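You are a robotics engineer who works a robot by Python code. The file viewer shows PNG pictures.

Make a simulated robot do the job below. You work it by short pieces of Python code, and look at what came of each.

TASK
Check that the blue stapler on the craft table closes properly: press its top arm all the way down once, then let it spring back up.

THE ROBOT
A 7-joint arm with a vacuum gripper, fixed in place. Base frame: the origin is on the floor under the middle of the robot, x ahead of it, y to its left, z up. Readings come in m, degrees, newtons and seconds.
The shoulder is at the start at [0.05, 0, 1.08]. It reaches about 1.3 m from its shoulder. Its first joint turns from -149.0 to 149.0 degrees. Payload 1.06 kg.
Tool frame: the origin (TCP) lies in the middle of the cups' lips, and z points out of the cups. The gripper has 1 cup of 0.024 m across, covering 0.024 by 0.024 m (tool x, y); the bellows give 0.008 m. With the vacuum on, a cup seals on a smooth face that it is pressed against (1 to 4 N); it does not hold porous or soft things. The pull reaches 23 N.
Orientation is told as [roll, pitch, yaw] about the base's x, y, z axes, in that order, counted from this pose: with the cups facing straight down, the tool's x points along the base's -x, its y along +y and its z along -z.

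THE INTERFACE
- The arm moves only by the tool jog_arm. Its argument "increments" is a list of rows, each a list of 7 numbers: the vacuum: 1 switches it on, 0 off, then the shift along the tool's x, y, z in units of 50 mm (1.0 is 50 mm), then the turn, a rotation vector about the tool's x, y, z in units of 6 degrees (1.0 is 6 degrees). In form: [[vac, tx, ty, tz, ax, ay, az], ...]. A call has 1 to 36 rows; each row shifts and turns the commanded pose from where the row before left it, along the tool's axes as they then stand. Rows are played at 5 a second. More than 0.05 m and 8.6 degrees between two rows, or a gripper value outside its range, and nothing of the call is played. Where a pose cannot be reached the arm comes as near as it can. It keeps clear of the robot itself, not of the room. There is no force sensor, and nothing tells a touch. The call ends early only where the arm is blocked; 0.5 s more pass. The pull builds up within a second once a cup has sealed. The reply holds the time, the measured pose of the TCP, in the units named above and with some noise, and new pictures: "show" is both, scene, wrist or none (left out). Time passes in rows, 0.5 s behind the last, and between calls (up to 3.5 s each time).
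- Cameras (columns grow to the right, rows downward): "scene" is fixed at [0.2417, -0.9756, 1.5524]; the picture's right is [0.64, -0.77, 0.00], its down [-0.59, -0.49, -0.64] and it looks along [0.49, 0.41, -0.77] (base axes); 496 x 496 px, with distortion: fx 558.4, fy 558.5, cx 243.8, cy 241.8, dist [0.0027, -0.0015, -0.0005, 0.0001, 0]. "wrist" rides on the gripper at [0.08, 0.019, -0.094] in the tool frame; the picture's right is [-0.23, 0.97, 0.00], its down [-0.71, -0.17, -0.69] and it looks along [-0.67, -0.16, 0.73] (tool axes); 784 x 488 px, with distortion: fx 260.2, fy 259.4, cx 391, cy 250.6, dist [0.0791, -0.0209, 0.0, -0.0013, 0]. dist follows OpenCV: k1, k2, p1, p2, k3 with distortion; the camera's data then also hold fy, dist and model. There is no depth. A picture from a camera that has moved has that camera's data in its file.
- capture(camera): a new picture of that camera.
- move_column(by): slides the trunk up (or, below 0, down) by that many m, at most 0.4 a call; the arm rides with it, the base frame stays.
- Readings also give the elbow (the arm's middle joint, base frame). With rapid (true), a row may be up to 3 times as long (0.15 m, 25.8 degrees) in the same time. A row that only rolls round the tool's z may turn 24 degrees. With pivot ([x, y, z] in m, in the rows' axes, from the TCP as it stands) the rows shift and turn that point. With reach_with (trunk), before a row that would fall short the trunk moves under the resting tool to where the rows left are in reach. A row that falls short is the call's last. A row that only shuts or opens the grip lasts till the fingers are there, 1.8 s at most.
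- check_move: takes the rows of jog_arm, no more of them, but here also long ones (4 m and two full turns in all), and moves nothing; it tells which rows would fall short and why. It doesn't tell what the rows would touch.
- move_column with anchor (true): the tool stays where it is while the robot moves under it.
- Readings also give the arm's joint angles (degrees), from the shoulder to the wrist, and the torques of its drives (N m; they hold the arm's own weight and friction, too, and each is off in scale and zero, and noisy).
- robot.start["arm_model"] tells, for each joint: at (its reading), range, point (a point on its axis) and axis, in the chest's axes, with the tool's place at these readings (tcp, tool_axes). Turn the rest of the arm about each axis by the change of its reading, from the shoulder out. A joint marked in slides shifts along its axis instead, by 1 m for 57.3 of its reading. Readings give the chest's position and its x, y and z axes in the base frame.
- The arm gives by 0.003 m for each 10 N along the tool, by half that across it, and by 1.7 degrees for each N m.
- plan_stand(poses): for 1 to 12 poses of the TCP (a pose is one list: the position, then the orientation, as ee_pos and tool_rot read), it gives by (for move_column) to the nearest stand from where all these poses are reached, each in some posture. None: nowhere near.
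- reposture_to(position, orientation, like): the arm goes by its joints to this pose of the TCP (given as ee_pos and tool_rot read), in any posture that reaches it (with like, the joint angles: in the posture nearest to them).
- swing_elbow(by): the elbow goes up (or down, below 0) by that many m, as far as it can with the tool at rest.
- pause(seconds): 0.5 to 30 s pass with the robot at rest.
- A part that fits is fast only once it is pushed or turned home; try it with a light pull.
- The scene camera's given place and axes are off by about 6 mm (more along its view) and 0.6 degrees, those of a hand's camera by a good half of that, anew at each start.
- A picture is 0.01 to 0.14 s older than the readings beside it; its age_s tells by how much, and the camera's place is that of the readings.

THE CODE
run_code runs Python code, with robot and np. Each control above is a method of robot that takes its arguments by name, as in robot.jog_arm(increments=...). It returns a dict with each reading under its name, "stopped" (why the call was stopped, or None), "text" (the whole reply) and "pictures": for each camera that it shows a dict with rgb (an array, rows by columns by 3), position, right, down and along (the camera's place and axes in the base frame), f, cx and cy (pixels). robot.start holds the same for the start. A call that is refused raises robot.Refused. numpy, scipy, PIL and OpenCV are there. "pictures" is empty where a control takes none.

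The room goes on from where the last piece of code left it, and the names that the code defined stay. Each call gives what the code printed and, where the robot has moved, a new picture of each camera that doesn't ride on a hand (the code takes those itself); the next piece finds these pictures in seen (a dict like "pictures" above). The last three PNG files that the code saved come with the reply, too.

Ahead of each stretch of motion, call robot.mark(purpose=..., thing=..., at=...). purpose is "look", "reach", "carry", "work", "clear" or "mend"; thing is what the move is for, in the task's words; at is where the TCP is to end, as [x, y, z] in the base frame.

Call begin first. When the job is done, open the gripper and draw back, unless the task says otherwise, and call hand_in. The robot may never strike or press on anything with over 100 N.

Request:
begin()

```text
The code runs in /workdir/runs/start0.
time: 0.0
ee_pos: [0.6421, -0.2209, 1.0157]
tool_rot: [0.0, 0.0, 0.1]
joint angles: [20.4, 101.6, 4.8, 4.6, 0.0, -101.6, -20.4]
joint torques: [1.07, 23.05, 5.05, 7.67, 0.15, 0.13, 0.31]
elbow: [0.552, -0.1851, 1.1903]
trunk travel left (down, up): [-0.575, 0.135]
chest position: [0.0002, 0.0003, 1.0801]
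chest axes: [[1.0, 0.0002, 0.0], [-0.0002, 1.0, 0.0], [0.0, 0.0, 1.0]]
at 0 s; pictures: scene
```

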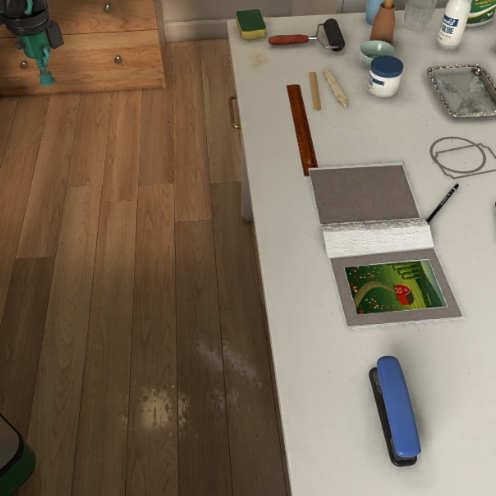

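```python
from PIL import Image
import json
print(robot.start.keys())
for k,v in robot.start.items():
    if k!='pictures': print(k, v)
s=robot.capture(camera='scene'); w=robot.capture(camera='wrist')
print(s.keys())
for r in (s,w):
    for c,p in r['pictures'].items():
        print(c,{k:v for k,v in p.items() if k!='rgb'})
S0=s['pictures']['scene']; W0=w['pictures']['wrist']
Image.fromarray(S0['rgb']).crop((340,335,460,485)).resize((960,1200),Image.BICUBIC).save('s0.png')
Image.fromarray(W0['rgb']).save('w0.png')
```

```text
dict_keys(['stopped', 'text', 'time', 'ee_pos', 'tool_rot', 'joint angles', 'joint torques', 'elbow', 'trunk travel left (down, up)', 'chest position', 'chest axes', 'pictures', 'arm_model'])
stopped None
text time: 0.0
ee_pos: [0.6421, -0.2209, 1.0157]
tool_rot: [0.0, 0.0, 0.1]
joint angles: [20.4, 101.6, 4.8, 4.6, 0.0, -101.6, -20.4]
joint torques: [1.07, 23.05, 5.05, 7.67, 0.15, 0.13, 0.31]
elbow: [0.552, -0.1851, 1.1903]
trunk travel left (down, up): [-0.575, 0.135]
chest position: [0.0002, 0.0003, 1.0801]
chest axes: [[1.0, 0.0002, 0.0], [-0.0002, 1.0, 0.0], [0.0, 0.0, 1.0]]
time 0.0
ee_pos [0.6421, -0.2209, 1.0157]
tool_rot [0.0, 0.0, 0.1]
joint angles [20.4, 101.6, 4.8, 4.6, 0.0, -101.6, -20.4]
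joint torques [1.07, 23.05, 5.05, 7.67, 0.15, 0.13, 0.31]
elbow [0.552, -0.1851, 1.1903]
trunk travel left (down, up) [-0.575, 0.135]
chest position [0.0002, 0.0003, 1.0801]
chest axes [[1.0, 0.0002, 0.0], [-0.0002, 1.0, 0.0], [0.0, 0.0, 1.0]]
arm_model {'at': [20.36, 101.59, 4.82, 4.6, 0.0, -101.59, -20.37], 'range': [[-147.0, 147.0], [38.0, 138.0], [0.0, 18.0], [0.0, 18.0], [-164.0, 164.0], [-115.0, 115.0], [-172.0, 172.0]], 'point': [[0.05, 0.0, -0.1299], [0.05, 0.0, 0.0001], [0.4579, -0.1514, 0.0892], [0.5499, -0.1855, 0.1094], [0.5499, -0.1855, 0.1094], [0.6417, -0.2196, 0.1295], [0.6417, -0.2196, 0.0645]], 'axis': [[0.0, 0.0, -1.0], [-0.3479, -0.9375, 0.0], [0.9184, -0.3408, 0.2008], [0.9184, -0.3408, 0.2008], [0.9184, -0.3408, 0.2008], [-0.3479, -0.9375, 0.0], [0.0, 0.0, -1.0]], 'slides': [False, False, True, True, False, False, False], 'tcp': [0.6417, -0.2196, -0.0635], 'tool_axes': [[-1.0, -0.0002, 0.0], [-0.0002, 1.0, 0.0], [0.0, 0.0, -1.0]]}
dict_keys(['stopped', 'text', 'taken', 'pictures'])
scene {'position': array([ 0.2417, -0.9756,  1.5524]), 'right': array([ 0.6392, -0.7691,  0.    ]), 'down': array([-0.59  , -0.4903, -0.6415]), 'along': array([ 0.4934,  0.41  , -0.7671]), 'f': 558.4, 'cx': 243.8, 'cy': 241.8, 'fy': 558.5, 'dist': array([ 0.0027, -0.0015, -0.0005,  0.0001,  0.    ]), 'model': 'radial', 'age_s': 0.046}
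wrist {'position': array([ 0.5633, -0.198 ,  1.1109]), 'right': array([ 2.348e-01,  9.721e-01, -1.000e-04]), 'down': array([ 0.7082, -0.1709,  0.685 ]), 'along': array([ 0.6659, -0.1609, -0.7285]), 'f': 260.2, 'cx': 391.0, 'cy': 250.6, 'fy': 259.4, 'dist': array([ 0.0791, -0.0209,  0.    , -0.0013,  0.    ]), 'model': 'radial', 'age_s': 0.036}
at 0 s; pictures: s0.png, w0.png
```

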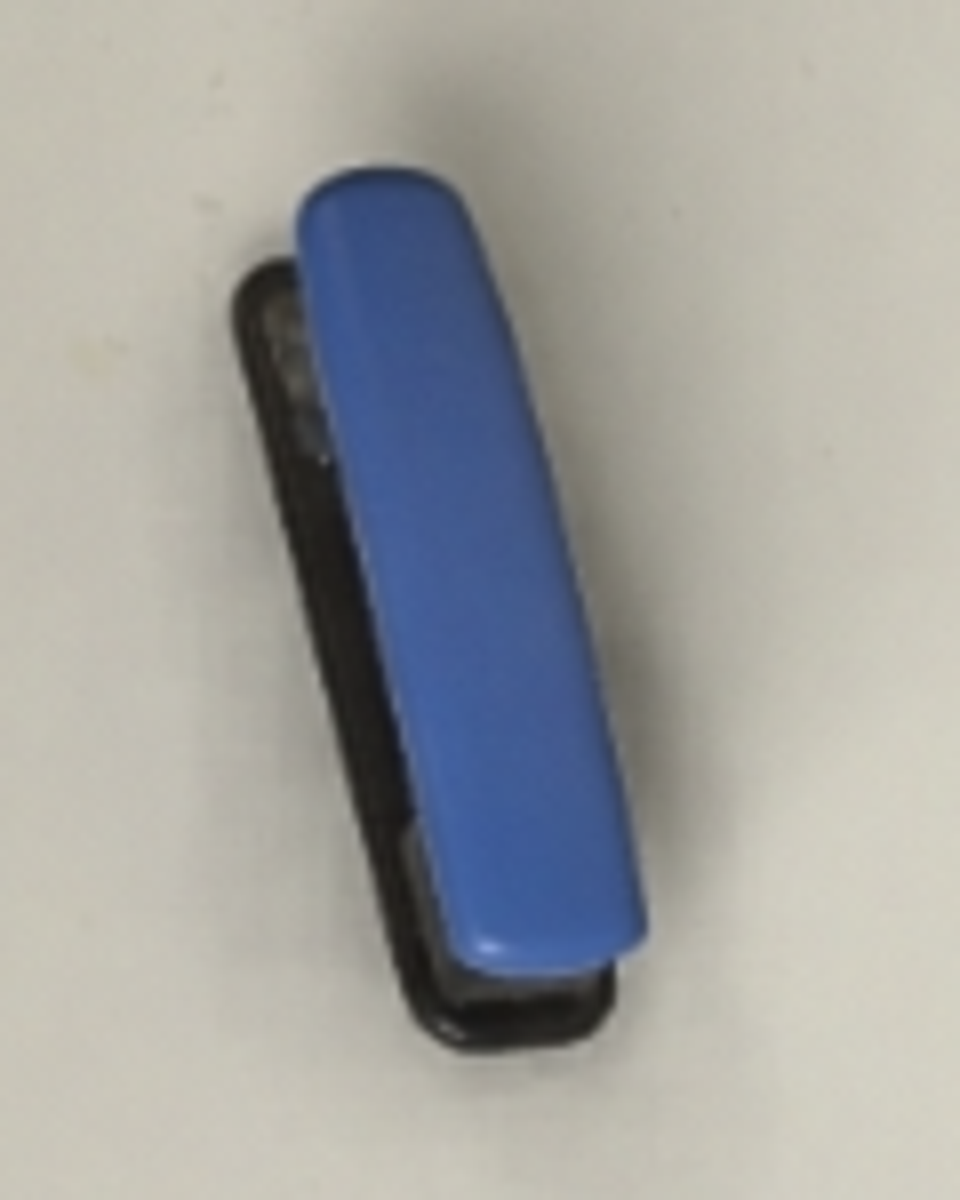

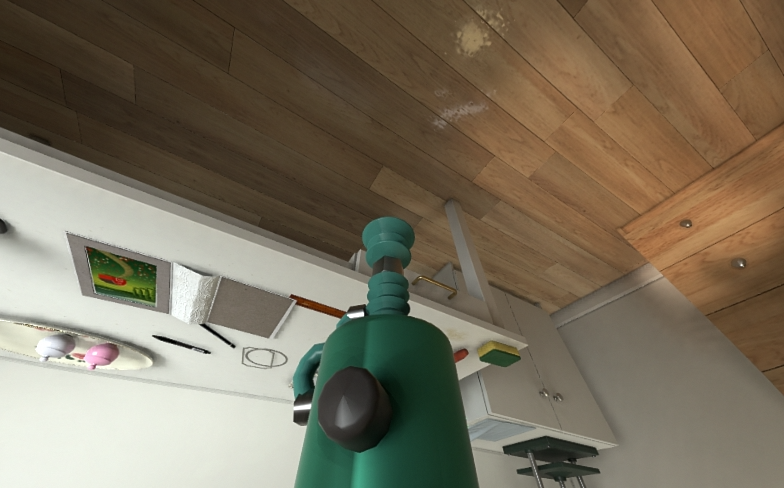

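```python
import cv2
def K(p): return np.array([[p['f'],0,p['cx']],[0,p.get('fy',p['f']),p['cy']],[0,0,1.]])
def Rm(p): return np.array([p['right'],p['down'],p['along']])
def ray(p,uv):
    n=cv2.undistortPointsIter(np.array([[uv]],float),K(p),np.array(p['dist']),None,None,(3,100,1e-9))[0,0]
    d=Rm(p).T@np.array([n[0],n[1],1]); return d/np.linalg.norm(d)
def proj(p,X):
    X=np.atleast_2d(X).astype(float); c=(X-p['position'])@Rm(p).T
    return cv2.projectPoints(c,np.zeros(3),np.zeros(3),K(p),np.array(p['dist']))[0][:,0]
def onz(p,uv,z):
    d=ray(p,uv); return p['position']+d*(z-p['position'][2])/d[2]
def tri(obs):
    A=np.zeros((3,3));b=np.zeros(3)
    for p,uv in obs:
        d=ray(p,uv);M=np.eye(3)-np.outer(d,d);A+=M;b+=M@p['position']
    X=np.linalg.solve(A,b)
    return X,[np.round(proj(p,X)[0]-uv,1) for p,uv in obs]
def crop(p,box,s,name):
    im=Image.fromarray(p['rgb']).crop(box); im.resize((im.width*s,im.height*s),Image.BICUBIC).save(name)
crop(S0,(280,140,496,350),5,'a.png'); crop(W0,(0,200,320,390),4,'b.png')
```

```text
at 0 s; pictures: a.png, b.png
```

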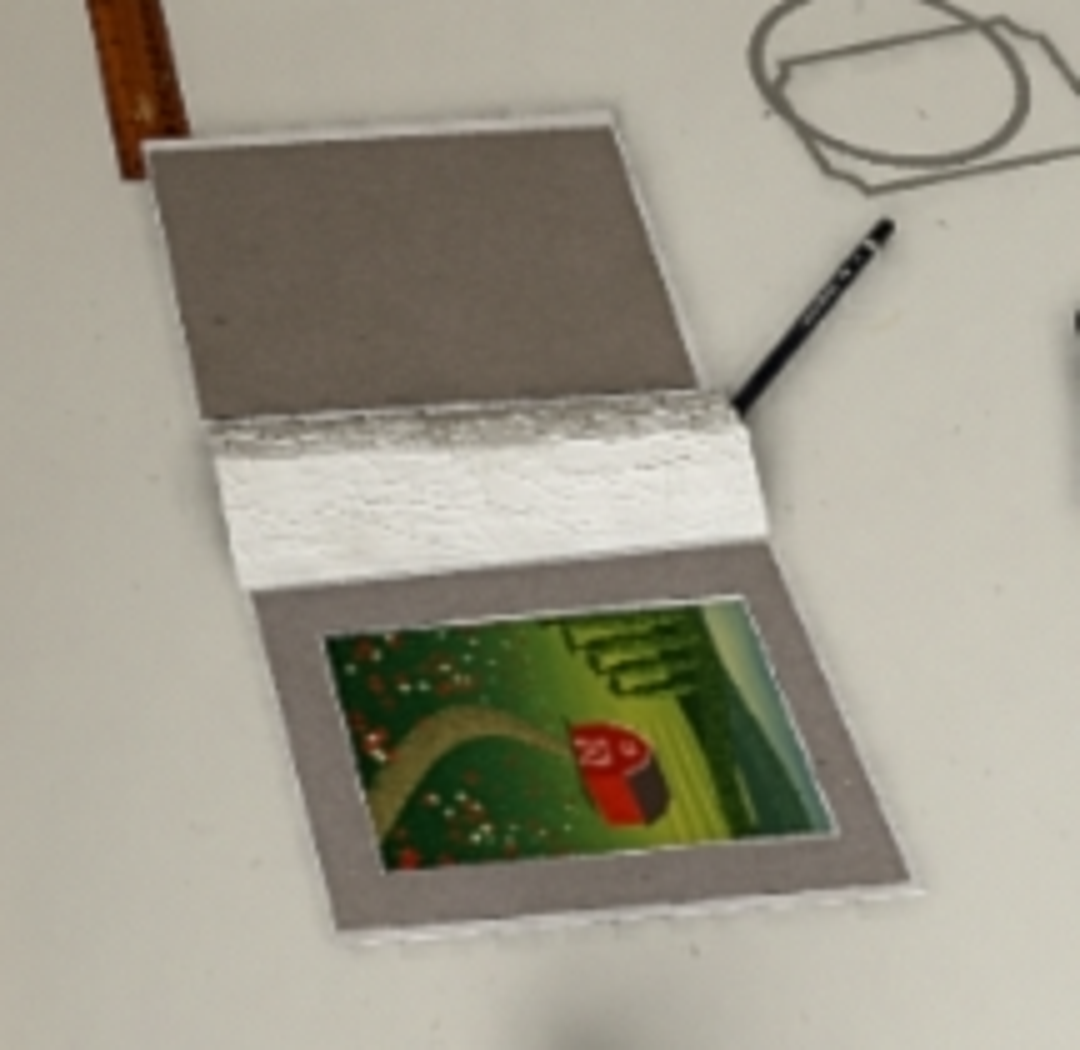

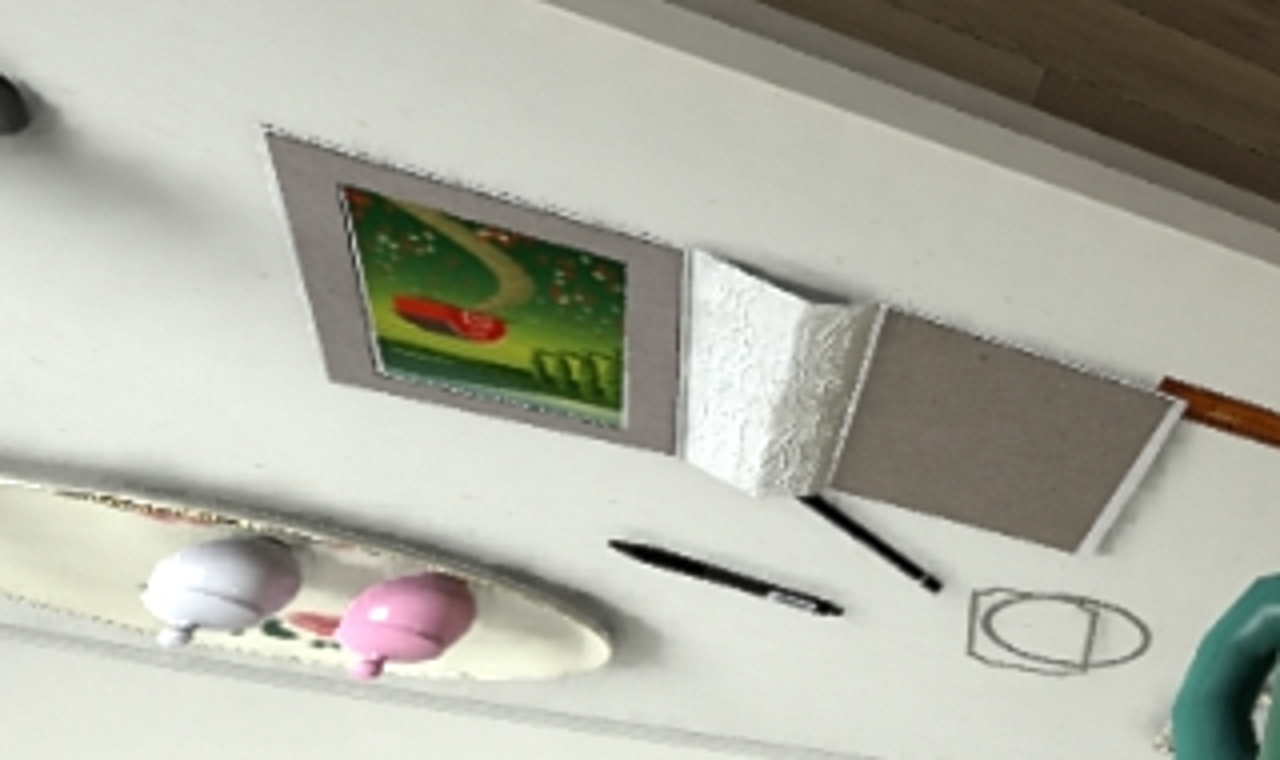

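```python
def cs(x,y,box,s): return np.array([box[0]+x/s-.5,box[1]+y/s-.5])
A=lambda x,y:cs(x,y,(280,140),5); B=lambda x,y:cs(x,y,(0,200),4)
pairs0=[(A(337,930),B(266,131)),(A(909,880),B(331,380)),(A(386,871),B(343,186)),(A(833,830),B(381,371)),(A(325,636),B(627,263)),(A(745,599),B(622,428)),(A(251,592),B(685,250)),(A(768,541),B(677,455)),(A(147,154),B(1172,398)),(A(612,125),B(1079,551)),(A(890,222),B(940,588)),(A(122,179),B(1165,377))]
for a,b in pairs0:
    X,e=tri([(S0,a),(W0,b)]);print(X.round(4),e)
C=lambda x,y:cs(x,y,(340,335),8)
for z in (0.75,0.8,0.85):
    print(z,[onz(S0,C(*q),z).round(3) for q in [(380,170),(560,965),(240,290),(420,1030),(610,1020)]])
```

```text
[ 0.7257 -0.7951  0.751 ] [array([-0.4,  0.6]), array([0.3, 0.8])]
[ 0.8648 -0.9326  0.7517] [array([-0.3,  0.6]), array([0.1, 0.5])]
[ 0.7566 -0.7951  0.751 ] [array([-0.2,  0.2]), array([0.1, 0.3])]
[ 0.8661 -0.9037  0.7513] [array([-0.5,  1. ]), array([0.2, 0.9])]
[ 0.8275 -0.7242  0.7496] [array([-0.4,  0.6]), array([0.2, 0.7])]
[ 0.9385 -0.833   0.7506] [array([-0.4,  0.7]), array([0.2, 0.7])]
[ 0.8266 -0.6924  0.7497] [array([-0.5,  0.8]), array([0.3, 0.9])]
[ 0.9689 -0.8265  0.7503] [array([-0.3,  0.8]), array([0.1, 0.7])]
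[ 0.9891 -0.5297  0.7525] [array([-0.5,  1.3]), array([0.3, 1.2])]
[ 1.1297 -0.6698  0.7518] [array([-0.4,  1.2]), array([0.2, 1. ])]
[ 1.1506 -0.7862  0.7515] [array([-0.5,  1.3]), array([0.2, 1.1])]
[ 0.9748 -0.5278  0.7482] [array([-0.4,  1. ]), array([0.3, 1. ])]
0.75 [array([ 0.721, -0.875,  0.75 ]), array([ 0.605, -0.98 ,  0.75 ]), array([ 0.681, -0.867,  0.75 ]), array([ 0.579, -0.967,  0.75 ]), array([ 0.602, -0.991,  0.75 ])]
0.8 [array([ 0.692, -0.881,  0.8  ]), array([ 0.582, -0.98 ,  0.8  ]), array([ 0.654, -0.874,  0.8  ]), array([ 0.558, -0.967,  0.8  ]), array([ 0.579, -0.99 ,  0.8  ])]
0.85 [array([ 0.662, -0.887,  0.85 ]), array([ 0.559, -0.979,  0.85 ]), array([ 0.626, -0.881,  0.85 ]), array([ 0.537, -0.968,  0.85 ]), array([ 0.557, -0.989,  0.85 ])]
at 0 s; pictures: none, as the robot has not moved
```

```python
from scipy.spatial.transform import Rotation as Rot, Slerp
R0=np.diag([-1.,1,-1])
def Rof(rpy): return Rot.from_euler('xyz',rpy,degrees=True).as_matrix()@R0
cmd={'p':np.array([0.6419,-0.2203,1.0162]),'R':Rof([0,0,0.0])}
def rows_for(poses,vac=0):
    p,R=cmd['p'].copy(),cmd['R'].copy(); rows=[]
    for q,Q in poses:
        t=R.T@(q-p)/0.05; a=np.degrees(Rot.from_matrix(R.T@Q).as_rotvec())/6
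        rows.append([vac,*map(float,t),*map(float,a)]); p,R=q,Q
    return rows
def line(p1,R1,n,ease=True):
    s=np.arange(1,n+1)/n
    if ease: s=(1-np.cos(np.pi*s))/2
    sl=Slerp([0,1],Rot.from_matrix([cmd['R'],R1]))
    return [(cmd['p']+(np.array(p1)-cmd['p'])*k,sl(min(k,1)).as_matrix()) for k in s]
def go(poses,show='both'):
    r=robot.jog_arm(increments=rows_for(poses),show=show)
    cmd['p'],cmd['R']=poses[-1][0].copy(),poses[-1][1].copy()
    print(r['text']); return r
Rw=Rof([0,0,-31])
P=line([0.672,-0.893,0.91],Rw,23)
rows=rows_for(P); print(np.linalg.norm(np.array(rows)[:,1:4],axis=1).max())
print(robot.check_move(increments=rows+[[0,0,0,1,0,0,0]]*3)['text'])
print(robot.plan_stand(poses=[[0.672,-0.893,0.91,0,0,-31],[0.68,-0.895,0.77,0,0,-31]])['text'])
```

```text
0.9304119083290695
every row is in reach
by: None
at 0 s; pictures: scene
```

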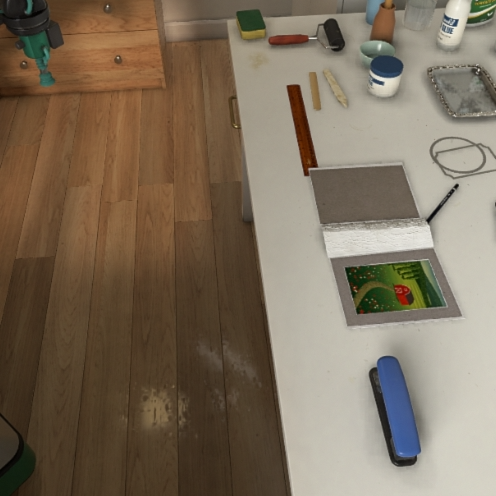

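```python
for tgt in ([0.672,-0.893,0.77],[0.68,-0.895,0.77],[0.685,-0.89,0.77],[0.68,-0.895,0.91],[0.69,-0.90,0.77],[0.695,-0.905,0.77],[0.66,-0.88,0.77]):
    r=robot.check_move(increments=rows_for([(np.array(tgt),Rw)]))
    print(tgt,r['text'],'|',robot.plan_stand(poses=[tgt+[0,0,-31]])['text'])
```

```text
[0.672, -0.893, 0.77] every row is in reach | by: None
[0.68, -0.895, 0.77] every row is in reach | by: None
[0.685, -0.89, 0.77] every row is in reach | by: None
[0.68, -0.895, 0.91] every row is in reach | by: None
[0.69, -0.9, 0.77] every row is in reach | by: None
[0.695, -0.905, 0.77] would fall short: row 1 (row 1: joint 3, 4 at its end (1 is at the shoulder); short by 0.005 m and 0.0 degrees; no clear posture reaches the last pose from here; with reach_with the robot looks for a place from which the rows are in reach) | by: None
[0.66, -0.88, 0.77] every row is in reach | by: None
at 0 s; pictures: scene
```

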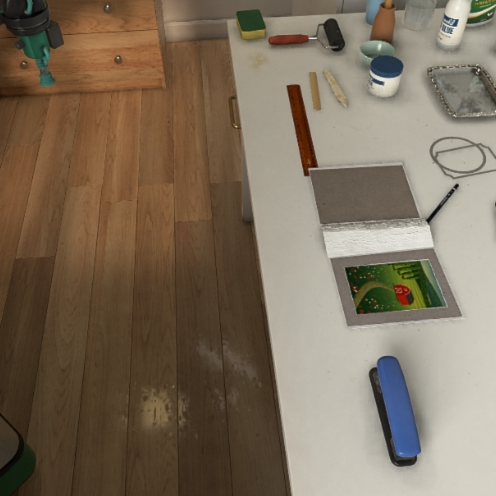

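```python
robot.mark(purpose='reach',thing='blue stapler',at=[0.672,-0.893,0.91])
r1=go(P)
W1=robot.capture(camera='wrist')['pictures']['wrist']; S1=robot.capture(camera='scene')['pictures']['scene']
Image.fromarray(W1['rgb']).save('w1.png')
print({k:v for k,v in W1.items() if k!='rgb'})
```

```text
time: 5.1
ee_pos: [0.6724, -0.8934, 0.9095]
tool_rot: [0.2, -0.1, -30.7]
joint angles: [55.2, 91.2, 17.5, 17.3, 0.2, -91.1, -24.5]
joint torques: [0.76, 40.29, 1.03, 2.17, 0.15, 0.19, 0.22]
elbow: [0.6124, -0.8102, 1.0993]
joints allow a turn about the tool's z of: [190.0, -140.0]
trunk travel left (down, up): [-0.575, 0.135]
chest position: [0.0001, 0.0002, 1.0801]
chest axes: [[1.0, 0.0, 0.0001], [0.0, 1.0, 0.0001], [-0.0001, -0.0001, 1.0]]
{'position': array([ 0.6137, -0.8359,  1.0029]), 'right': array([0.6976, 0.7164, 0.0055]), 'down': array([ 0.5188, -0.5104,  0.6859]), 'along': array([ 0.4942, -0.4756, -0.7277]), 'f': 260.2, 'cx': 391.0, 'cy': 250.6, 'fy': 259.4, 'dist': array([ 0.0791, -0.0209,  0.    , -0.0013,  0.    ]), 'model': 'radial', 'age_s': 0.032}
at 5 s; pictures: scene, w1.png
```

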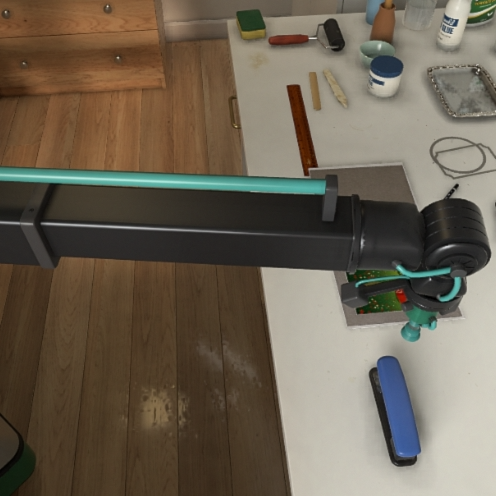

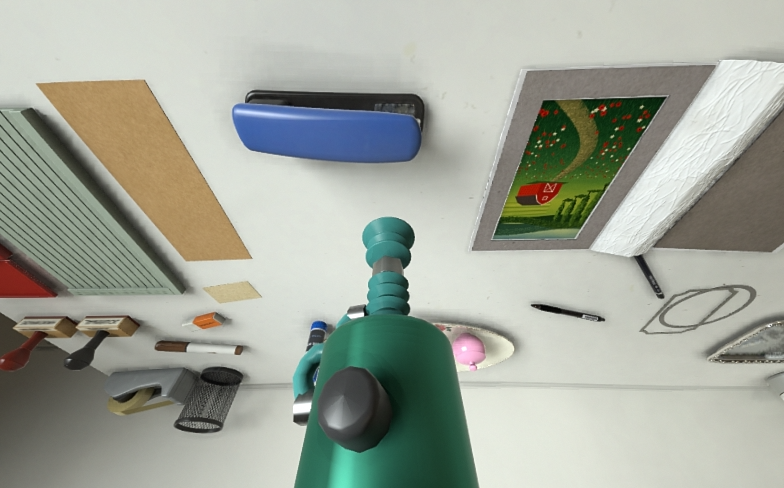

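```python
def avg(cam,n=8):
    ps=[robot.capture(camera=cam)['pictures'][cam] for _ in range(n)]
    p=dict(ps[0]); p['rgb']=np.mean([q['rgb'] for q in ps],0).round().astype(np.uint8)
    for k in ('position','right','down','along'): p[k]=np.mean([q[k] for q in ps],0)
    print(np.std([q['position'] for q in ps],0),np.std([q['along'] for q in ps],0))
    return p
W1=avg('wrist');S1=avg('scene')
crop(W1,(220,70,440,180),6,'a.png'); crop(W1,(460,40,784,280),4,'b.png'); crop(S1,(350,290,470,480),6,'c.png')
```

```text
[0.00000000e+00 1.11022302e-16 2.22044605e-16] [1.11022302e-16 0.00000000e+00 0.00000000e+00]
[0.00000000e+00 0.00000000e+00 2.22044605e-16] [5.55111512e-17 5.55111512e-17 0.00000000e+00]
at 5 s; pictures: a.png, b.png, c.png
```

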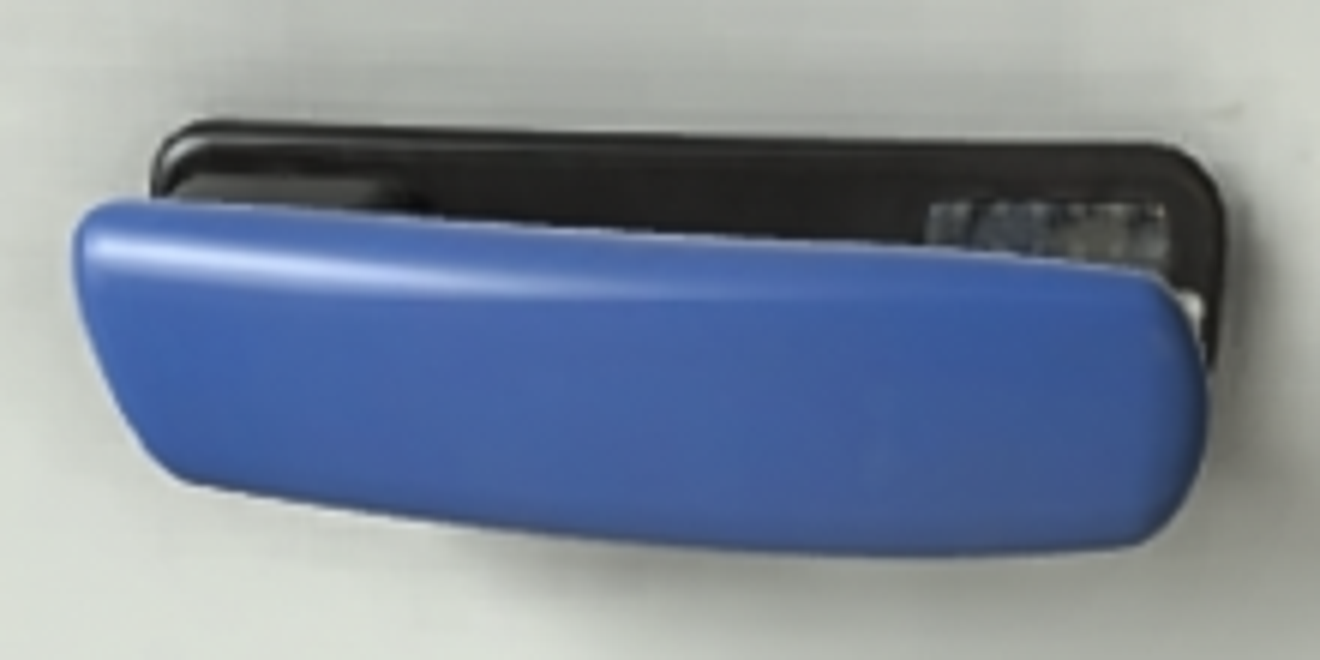

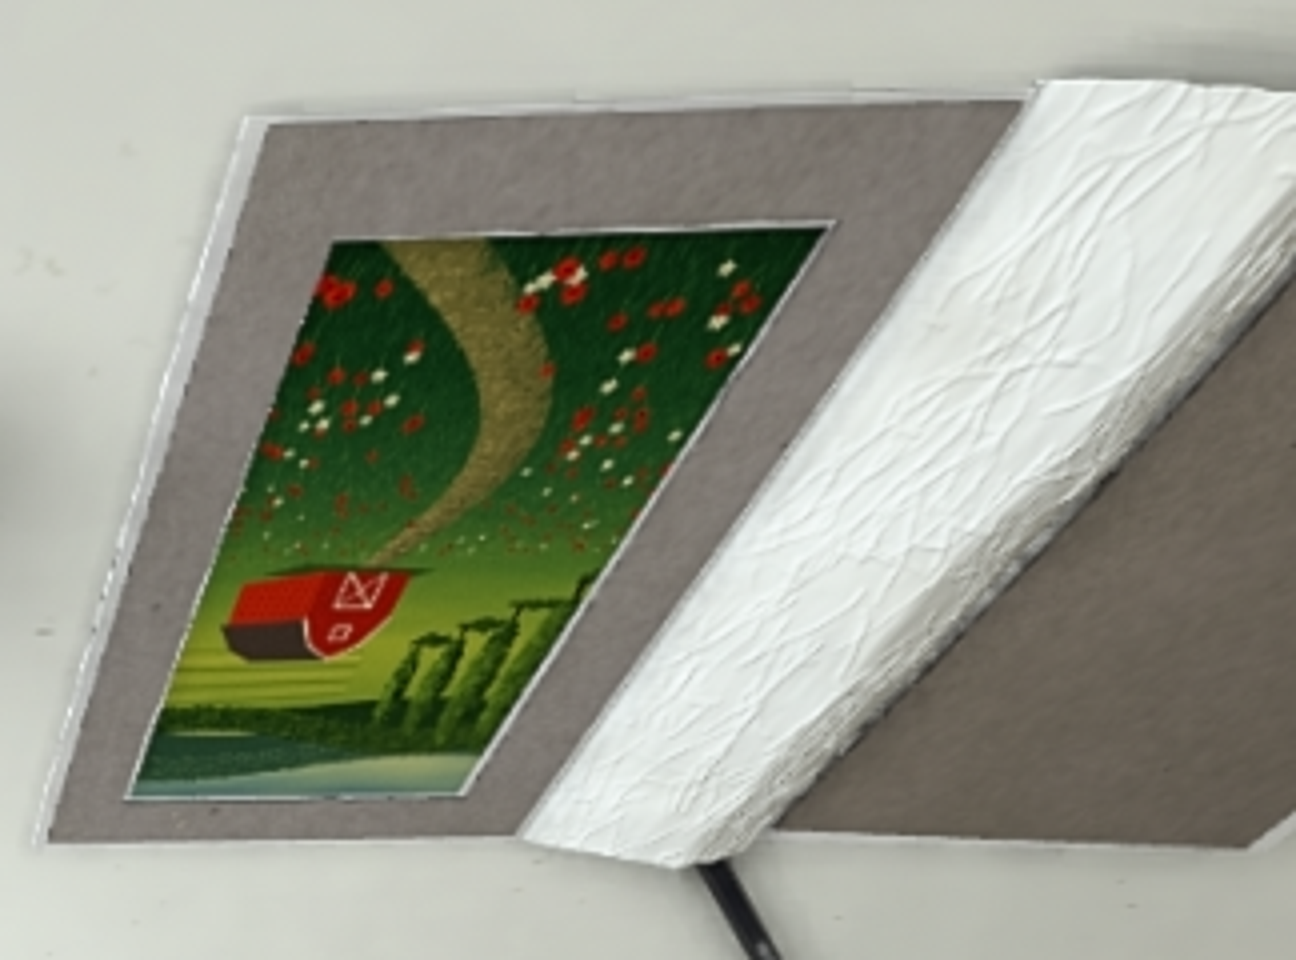

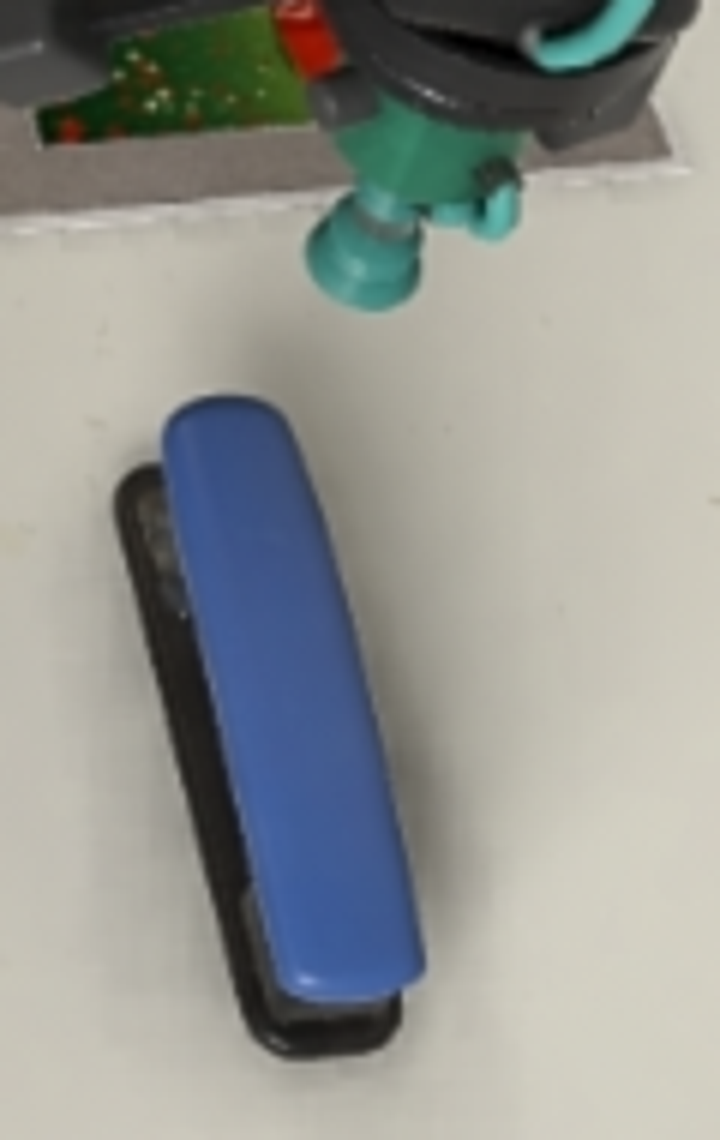

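```python
crop(W1,(350,205,430,285),10,'a.png'); crop(S0,(25,55,70,100),16,'b.png'); crop(S1,(390,310,435,355),16,'c.png')
print(proj(W1,r1['ee_pos']),proj(S1,r1['ee_pos']),proj(S0,robot.start['ee_pos']))
```

```text
[[389.41385615 241.70743659]] [[404.00509002 330.92175229]] [[46.43062494 82.36820146]]
at 5 s; pictures: a.png, b.png, c.png
```

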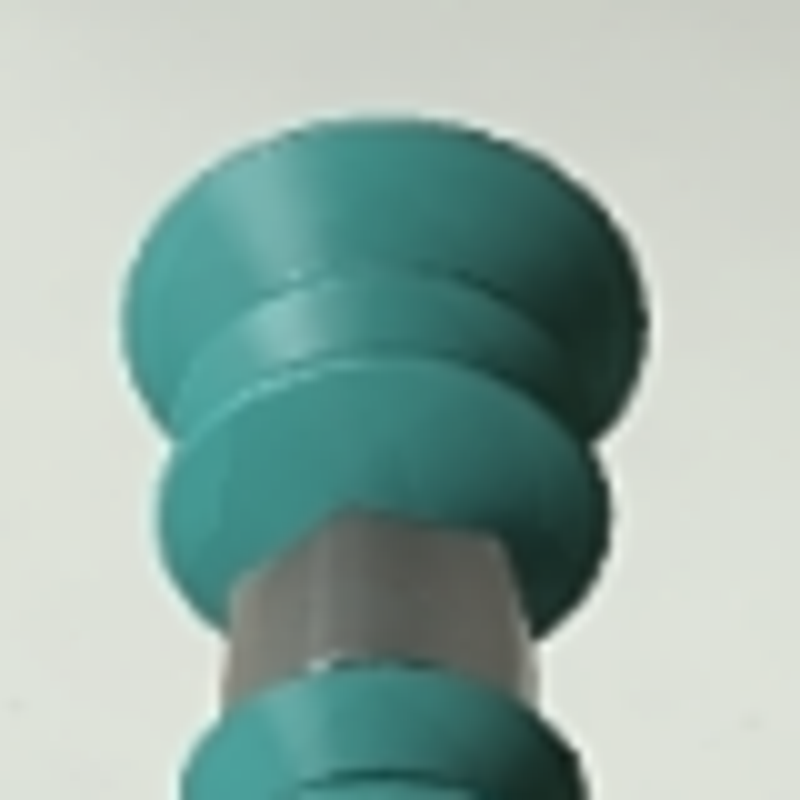

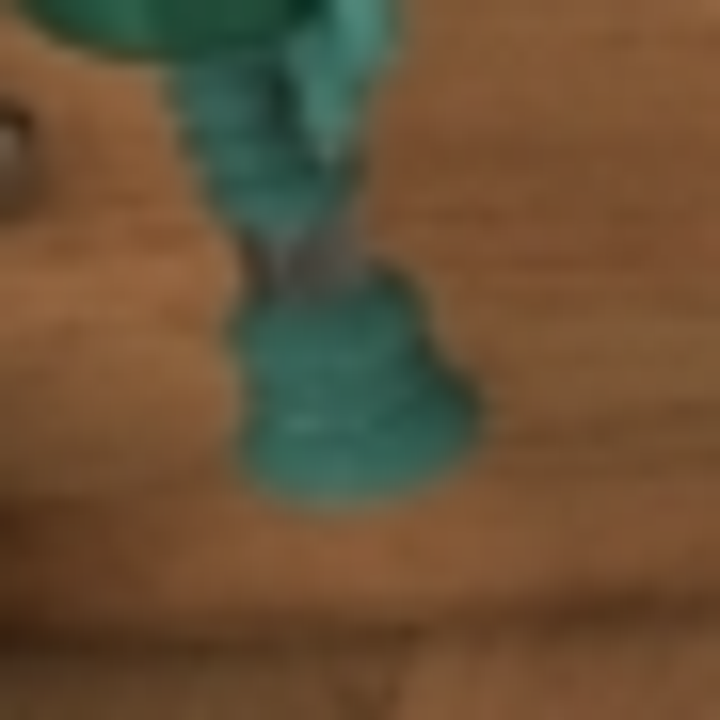

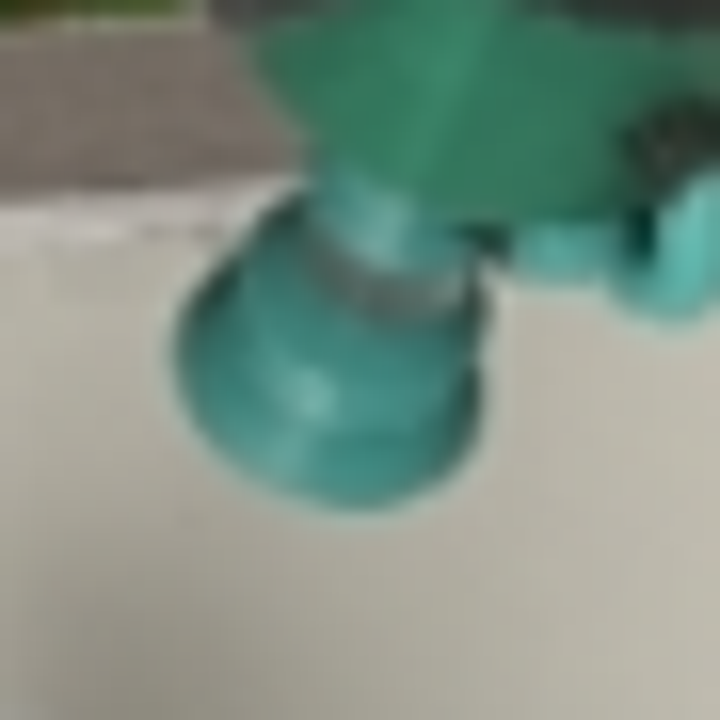

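```python
from scipy.optimize import least_squares
D=lambda x,y:cs(x,y,(460,40),4)
w1pts=[D(268,125),D(48,842),D(332,241),D(131,795),D(827,226),D(462,791),D(1026,100),D(519,837),None,None,None,None]
def adj(p,d):
    q=dict(p); R=Rm(p); U,_,Vt=np.linalg.svd(R); R=U@Vt
    q['position']=p['position']+R.T@d[:3]; R2=Rot.from_rotvec(d[3:6]).as_matrix()@R
    q['right'],q['down'],q['along']=R2; return q
th=np.linspace(0,2*np.pi,180)
def cupext(p,pos,R,r):
    uv=proj(p,np.array(pos)+(R@np.array([r*np.cos(th),r*np.sin(th),0*th])).T); return uv[:,0].min(),uv[:,0].max(),uv[:,1].min(),uv[:,1].max()
X0=np.array([tri([(S0,a),(W0,b)])[0] for a,b in pairs0])
def jit(p,j):
    q=dict(p); q['position']=p['position']+j[:3]; R2=Rm(p)@Rot.from_rotvec(j[3:6]).as_matrix().T
    q['right'],q['down'],q['along']=R2; return q
def res(v):
    ds,dw,j0,j1,r=v[:6],v[6:12],v[12:18],v[18:24],v[24]; X=v[25:].reshape(-1,3)
    s=adj(S0,ds); w0=jit(adj(W0,dw),j0); w1=jit(adj(W1,dw),j1); o=[]
    o+=list(ds/[.004,.004,.007,.007,.007,.007])+list(dw/[.0025,.0025,.004,.004,.004,.004])
    o+=list(j0/([.0005]*3+[.002]*3))+list(j1/([.0005]*3+[.002]*3))+[(r-.012)/.0004]
    for i,(a,b) in enumerate(pairs0):
        o+=list((proj(s,X[i])[0]-a)/.5)+list((proj(w0,X[i])[0]-b)/.5)
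        if w1pts[i] is not None: o+=list((proj(w1,X[i])[0]-w1pts[i])/.5)
    o+=list((X[:8,2]-X[:8,2].mean())/.001)
    e=cupext(adj(W1,dw),r1['ee_pos'],Rof(r1['tool_rot']),r); o+=[(e[0]-361.7)/.7,(e[1]-414.4)/.7,(e[2]-216.2)/.7]
    e=cupext(s,np.array(r1['ee_pos'])+j1[:3],Rof(r1['tool_rot']),r); o+=[(e[0]-400.25)/.5,(e[1]-419.75)/.5,(e[3]-341.4)/.5]
    e=cupext(s,np.array(robot.start['ee_pos'])+j0[:3],Rof([0,0,0]),r); o+=[(e[0]-39.3)/.5,(e[1]-54.8)/.5,(e[3]-86.4)/.5]
    return np.array(o)
f=least_squares(res,np.r_[np.zeros(24),.012,X0.ravel()],x_scale=.001)
v=f.x; np.set_printoptions(suppress=True,precision=4,linewidth=150)
print(v[:25]);print(v[25:].reshape(-1,3));print(f.fun.round(1))
ds,dw=v[:6],v[6:12]
Sc=adj(S1,ds); W1c=jit(adj(W1,dw),v[18:24]); W0c=jit(adj(W0,dw),v[12:18])
E=lambda x,y:cs(x,y,(220,70),6); F=lambda x,y:cs(x,y,(350,290),6)
print('anvil corner',tri([(Sc,F(183,618)),(W1c,E(930,203))]), tri([(Sc,F(137,497)),(W1c,E(1165,205))]))
print('nose',tri([(Sc,F(220,396)),(W1c,E(1205,430))]))
for z in (.748,.755,.76):
    print(z,[onz(W1c,E(*q),z) for q in [(220,120),(1150,144),(152,185),(1226,240)]],[onz(Sc,F(*q),z) for q in [(115,510),(245,1020),(330,1058),(402,1010)]])
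```

```text
[ 0.001  -0.0029  0.0105  0.0025  0.0069 -0.0032  0.0009  0.0021 -0.0001 -0.0001  0.002  -0.0059 -0.0001  0.      0.      0.0001 -0.0002  0.0002
  0.0001 -0.0001 -0.      0.0006 -0.0005 -0.0014  0.0124]
[[ 0.7221 -0.7893  0.7538]
 [ 0.8583 -0.9244  0.7546]
 [ 0.7517 -0.7886  0.7536]
 [ 0.8596 -0.8955  0.7544]
 [ 0.8216 -0.7181  0.7532]
 [ 0.9303 -0.8246  0.7541]
 [ 0.822  -0.6873  0.7534]
 [ 0.961  -0.8189  0.7544]
 [ 0.9816 -0.5262  0.7566]
 [ 1.1186 -0.6645  0.7561]
 [ 1.1387 -0.7791  0.7556]
 [ 0.9674 -0.5244  0.7522]]
[ 0.2 -0.7  1.5  0.4  1.  -0.5  0.3  0.8 -0.  -0.   0.5 -1.5 -0.3  0.1  0.1  0.1 -0.1  0.1  0.1 -0.1 -0.1  0.3 -0.2 -0.7  1.1  0.7  0.6  0.1  0.7
  0.1 -0.4  0.6  0.4  0.2 -0.2  0.3 -0.5  0.   0.2 -0.5 -1.5  0.7  0.7 -0.4  0.8  0.5  0.5 -0.1  0.2 -0.6 -0.2 -0.5 -0.5  0.2  0.5 -1.3 -0.3  0.3
 -0.6 -0.5  1.   0.4 -0.3 -0.2  0.8 -0.1 -0.4  0.2 -0.9  0.1  0.3 -0.6 -0.8 -0.1  0.2  0.1  0.3 -0.   0.1  0.   0.1 -0.1  0.3  0.2  0.4  0.1 -0.1
 -0.  -0.1 -0.1  0.7 -0.4  0.5 -0.7  0.2 -0.6  0.5  0.3 -0.5 -0.1  0.1 -0.  -0.6  0.   0.3 -0.1]
anvil corner (array([ 0.6531, -0.8901,  0.7563]), [array([-1. ,  0.1]), array([-0.1,  2.1])]) (array([ 0.6751, -0.8653,  0.7573]), [array([ 0.2, -0. ]), array([ 0. , -0.4])])
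nose (array([ 0.6862, -0.8727,  0.8035]), [array([ 0., -0.]), array([-0., -0.])])
0.748 [array([ 0.5788, -0.9539,  0.748 ]), array([ 0.6703, -0.8632,  0.748 ]), array([ 0.5759, -0.9684,  0.748 ]), array([ 0.6873, -0.8632,  0.748 ])] [array([ 0.6731, -0.8614,  0.748 ]), array([ 0.5813, -0.9534,  0.748 ]), array([ 0.5863, -0.9729,  0.748 ]), array([ 0.6067, -0.9804,  0.748 ])]
0.755 [array([ 0.5798, -0.9507,  0.755 ]), array([ 0.6688, -0.8624,  0.755 ]), array([ 0.577 , -0.9648,  0.755 ]), array([ 0.6853, -0.8625,  0.755 ])] [array([ 0.6694, -0.8624,  0.755 ]), array([ 0.5784, -0.9535,  0.755 ]), array([ 0.5833, -0.9729,  0.755 ]), array([ 0.6036, -0.9803,  0.755 ])]
0.76 [array([ 0.5805, -0.9484,  0.76  ]), array([ 0.6677, -0.8619,  0.76  ]), array([ 0.5777, -0.9622,  0.76  ]), array([ 0.6839, -0.862 ,  0.76  ])] [array([ 0.6667, -0.8631,  0.76  ]), array([ 0.5763, -0.9537,  0.76  ]), array([ 0.5812, -0.9729,  0.76  ]), array([ 0.6013, -0.9803,  0.76  ])]
at 5 s; pictures: none, as the robot has not moved
```

```python
N=np.array([0.6860,-0.8725,0]); ang=np.radians(44.8); U=np.array([np.cos(ang),np.sin(ang),0]); V=np.array([-U[1],U[0],0])
def onw(p,uv,w):
    d=ray(p,uv); t=((N+w*V-p['position'])@V)/(d@V); X=p['position']+t*d
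    return np.array([(X-N)@U,X[2]])
for q in [(190,484),(400,520),(600,545),(800,556),(900,557),(1000,555),(1100,549),(1140,543)]:
    print('far',q,[onw(W1c,E(*q),w) for w in (-.010,-.013,-.016)])
for q in [(120,199),(400,214),(600,228),(800,240),(1000,254),(1140,270)]:
    print('near',q,[onw(W1c,E(*q),w) for w in (.014,.016,.018)])
for q in [(290,425),(325,520),(360,660),(395,810),(426,965)]:
    print('far S',q,[onw(Sc,F(*q),w) for w in (-.010,-.013,-.016)])
for q in [(163,440),(178,540),(205,650),(245,830),(275,970)]:
    print('near S',q,[onw(Sc,F(*q),w) for w in (.014,.016,.018)])
```

```text
far (190, 484) [array([-0.1286,  0.8018]), array([-0.1323,  0.7946]), array([-0.1359,  0.7875])]
far (400, 520) [array([-0.1003,  0.8107]), array([-0.1029,  0.8039]), array([-0.1056,  0.7971])]
far (600, 545) [array([-0.0748,  0.8165]), array([-0.0765,  0.8099]), array([-0.0783,  0.8033])]
far (800, 556) [array([-0.0502,  0.8186]), array([-0.0511,  0.8121]), array([-0.052 ,  0.8056])]
far (900, 557) [array([-0.038 ,  0.8186]), array([-0.0384,  0.8121]), array([-0.0389,  0.8055])]
far (1000, 555) [array([-0.0257,  0.8178]), array([-0.0257,  0.8112]), array([-0.0258,  0.8047])]
far (1100, 549) [array([-0.0133,  0.816 ]), array([-0.0129,  0.8093]), array([-0.0125,  0.8027])]
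far (1140, 543) [array([-0.0082,  0.8142]), array([-0.0076,  0.8075]), array([-0.007 ,  0.8009])]
near (120, 199) [array([-0.139,  0.772]), array([-0.1353,  0.7796]), array([-0.1316,  0.7871])]
near (400, 214) [array([-0.1033,  0.774 ]), array([-0.1008,  0.7815]), array([-0.0982,  0.789 ])]
near (600, 228) [array([-0.0772,  0.7773]), array([-0.0755,  0.7847]), array([-0.0738,  0.7921])]
near (800, 240) [array([-0.0513,  0.7804]), array([-0.0505,  0.7877]), array([-0.0496,  0.795 ])]
near (1000, 254) [array([-0.0257,  0.7849]), array([-0.0256,  0.792 ]), array([-0.0256,  0.7992])]
near (1140, 270) [array([-0.0083,  0.7908]), array([-0.0088,  0.7977]), array([-0.0093,  0.8047])]
far S (290, 425) [array([-0.0171,  0.8191]), array([-0.0127,  0.8103]), array([-0.0083,  0.8016])]
far S (325, 520) [array([-0.0443,  0.8241]), array([-0.0402,  0.8154]), array([-0.0362,  0.8066])]
far S (360, 660) [array([-0.077 ,  0.8201]), array([-0.0733,  0.8114]), array([-0.0697,  0.8026])]
far S (395, 810) [array([-0.1098,  0.8145]), array([-0.1065,  0.8056]), array([-0.1033,  0.7968])]
far S (426, 965) [array([-0.1411,  0.8055]), array([-0.1382,  0.7966]), array([-0.1353,  0.7876])]
near S (163, 440) [array([-0.0063,  0.7952]), array([-0.0096,  0.8019]), array([-0.013 ,  0.8086])]
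near S (178, 540) [array([-0.0285,  0.7859]), array([-0.0317,  0.7927]), array([-0.0348,  0.7995])]
near S (205, 650) [array([-0.0564,  0.7845]), array([-0.0593,  0.7913]), array([-0.0621,  0.7981])]
near S (245, 830) [array([-0.0983,  0.779 ]), array([-0.1008,  0.7859]), array([-0.1033,  0.7927])]
near S (275, 970) [array([-0.129 ,  0.7741]), array([-0.1313,  0.781 ]), array([-0.1335,  0.7879])]
at 5 s; pictures: none, as the robot has not moved
```

```python
PP=N-0.020*U
tgt=[PP[0],PP[1],0.828]; print(tgt)
robot.mark(purpose='reach',thing='top arm of the blue stapler',at=[float(x) for x in tgt])
r2=go(line(tgt,Rw,6),show='none')
W2=avg('wrist',4);S2=avg('scene',4)
crop(W2,(120,100,480,320),4,'a.png'); crop(S2,(350,310,470,480),6,'c.png')
```

```text
[np.float64(0.6718085852692697), np.float64(-0.886592684199272), 0.828]
time: 6.8
ee_pos: [0.6711, -0.8864, 0.8281]
tool_rot: [0.2, -0.1, -30.7]
joint angles: [55.0, 86.9, 17.4, 17.2, 0.2, -86.8, -24.4]
joint torques: [1.05, 39.46, -1.18, 0.17, 0.17, 0.25, 0.18]
elbow: [0.6154, -0.8047, 1.03]
joints allow a turn about the tool's z of: [190.0, -140.0]
trunk travel left (down, up): [-0.575, 0.135]
chest position: [0.0001, 0.0002, 1.0801]
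chest axes: [[1.0, 0.0, 0.0], [0.0, 1.0, 0.0001], [0.0, -0.0001, 1.0]]
[0. 0. 0.] [0. 0. 0.]
[0. 0. 0.] [0. 0. 0.]
at 7 s; pictures: scene, a.png, c.png
```

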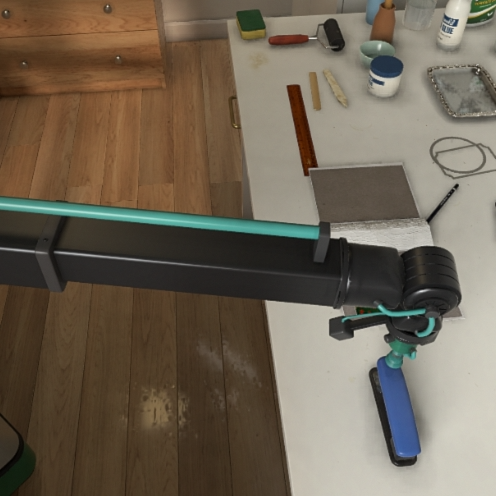

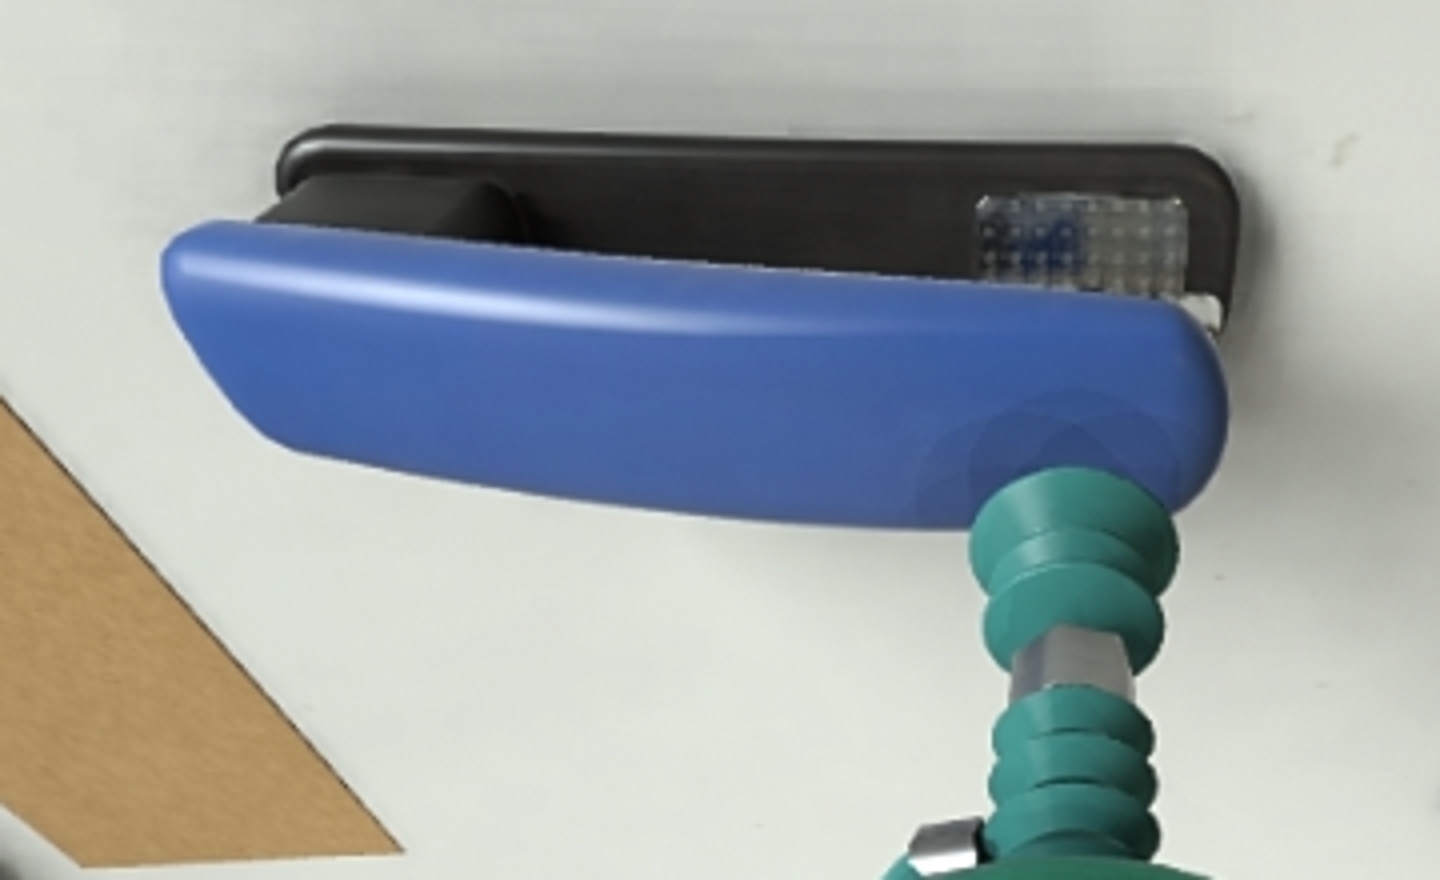

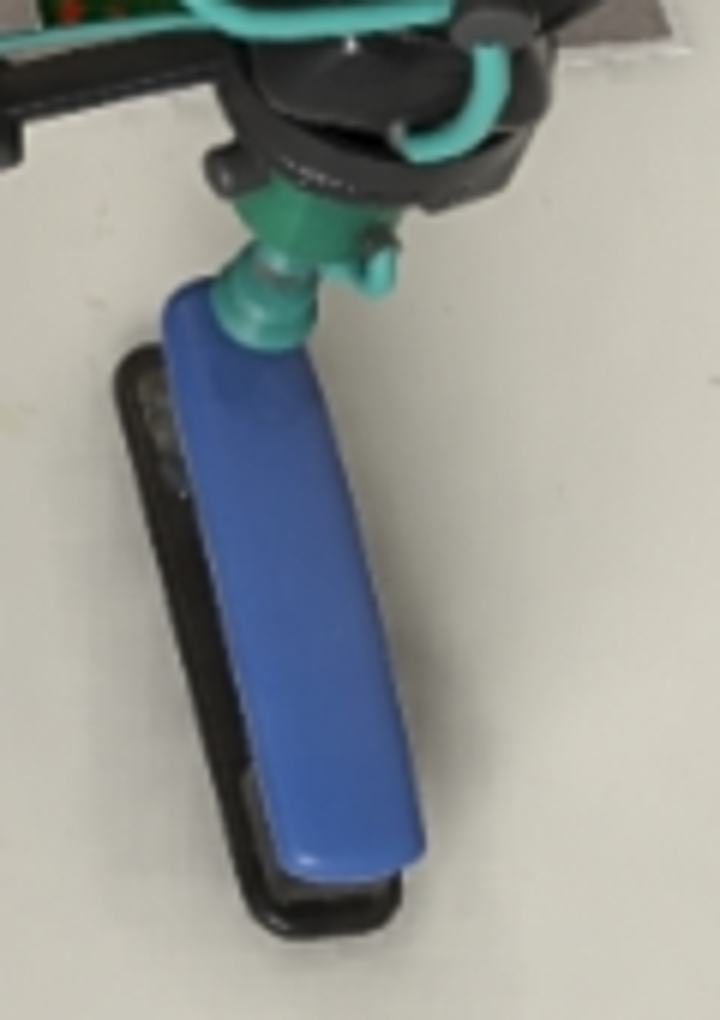

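```python
W2c=jit(adj(W2,dw),v[18:24]); G=lambda x,y:cs(x,y,(120,100),4)
def uvz(X): return np.array([(X-N)@U,(X-N)@V,X[2]])
def edge(a,b):
    # intersect two tangent rays in the (w,z) plane
    (p,uv),(q,uv2)=a,b
    o1,o2=uvz(p['position']),uvz(q['position']); d1,d2=ray(p,uv),ray(q,uv2)
    d1=np.array([d1@U,d1@V,d1[2]]);d2=np.array([d2@U,d2@V,d2[2]])
    t=np.linalg.solve(np.array([d1[1:],-d2[1:]]).T,(o2-o1)[1:]); return o1+t[0]*d1,o2+t[1]*d2
print('far',edge((W1c,E(900,557)),(W2c,G(920,530))))
print('near',edge((W1c,E(1000,254)),(W2c,G(1025,287))),edge((W1c,E(600,228)),(W2c,G(640,259))),edge((W1c,E(200,202)),(W2c,G(270,224))))
print('base',edge((W1c,E(1000,141)),(W2c,G(1025,141))))
for a,b in [((1165,205),(1187,198)),((930,203),(976,198)),((1202,295),(1220,297)),((1206,420),(1227,415))]:
    X,e=tri([(W1c,E(*a)),(W2c,G(*b))]);print(uvz(X),e)
print('tcp',uvz(np.array(r2['ee_pos'])))
crop(W2,(350,135,450,235),10,'a.png')
```

```text
far (array([-0.0393, -0.0185,  0.8002]), array([-0.0434, -0.0185,  0.8002]))
near (array([-0.0257,  0.0151,  0.789 ]), array([-0.0269,  0.0151,  0.789 ])) (array([-0.0758,  0.0157,  0.7837]), array([-0.0797,  0.0157,  0.7837])) (array([-0.1289,  0.0141,  0.7724]), array([-0.1342,  0.0141,  0.7724]))
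base (array([-0.0258,  0.015 ,  0.7351]), array([-0.0287,  0.015 ,  0.7351]))
[-0.0013  0.0095  0.7452] [array([ 0.4, -0. ]), array([-0.5,  0. ])]
[-0.0363  0.0102  0.7476] [array([-0.4, -0.1]), array([0.5, 0.2])]
[0.0018 0.0062 0.7741] [array([ 0.3, -0.1]), array([-0.4,  0.1])]
[ 0.0019 -0.0035  0.7917] [array([ 0.6, -0.1]), array([-0.8,  0.1])]
tcp [-0.0204  0.0006  0.8281]
at 7 s; pictures: a.png
```

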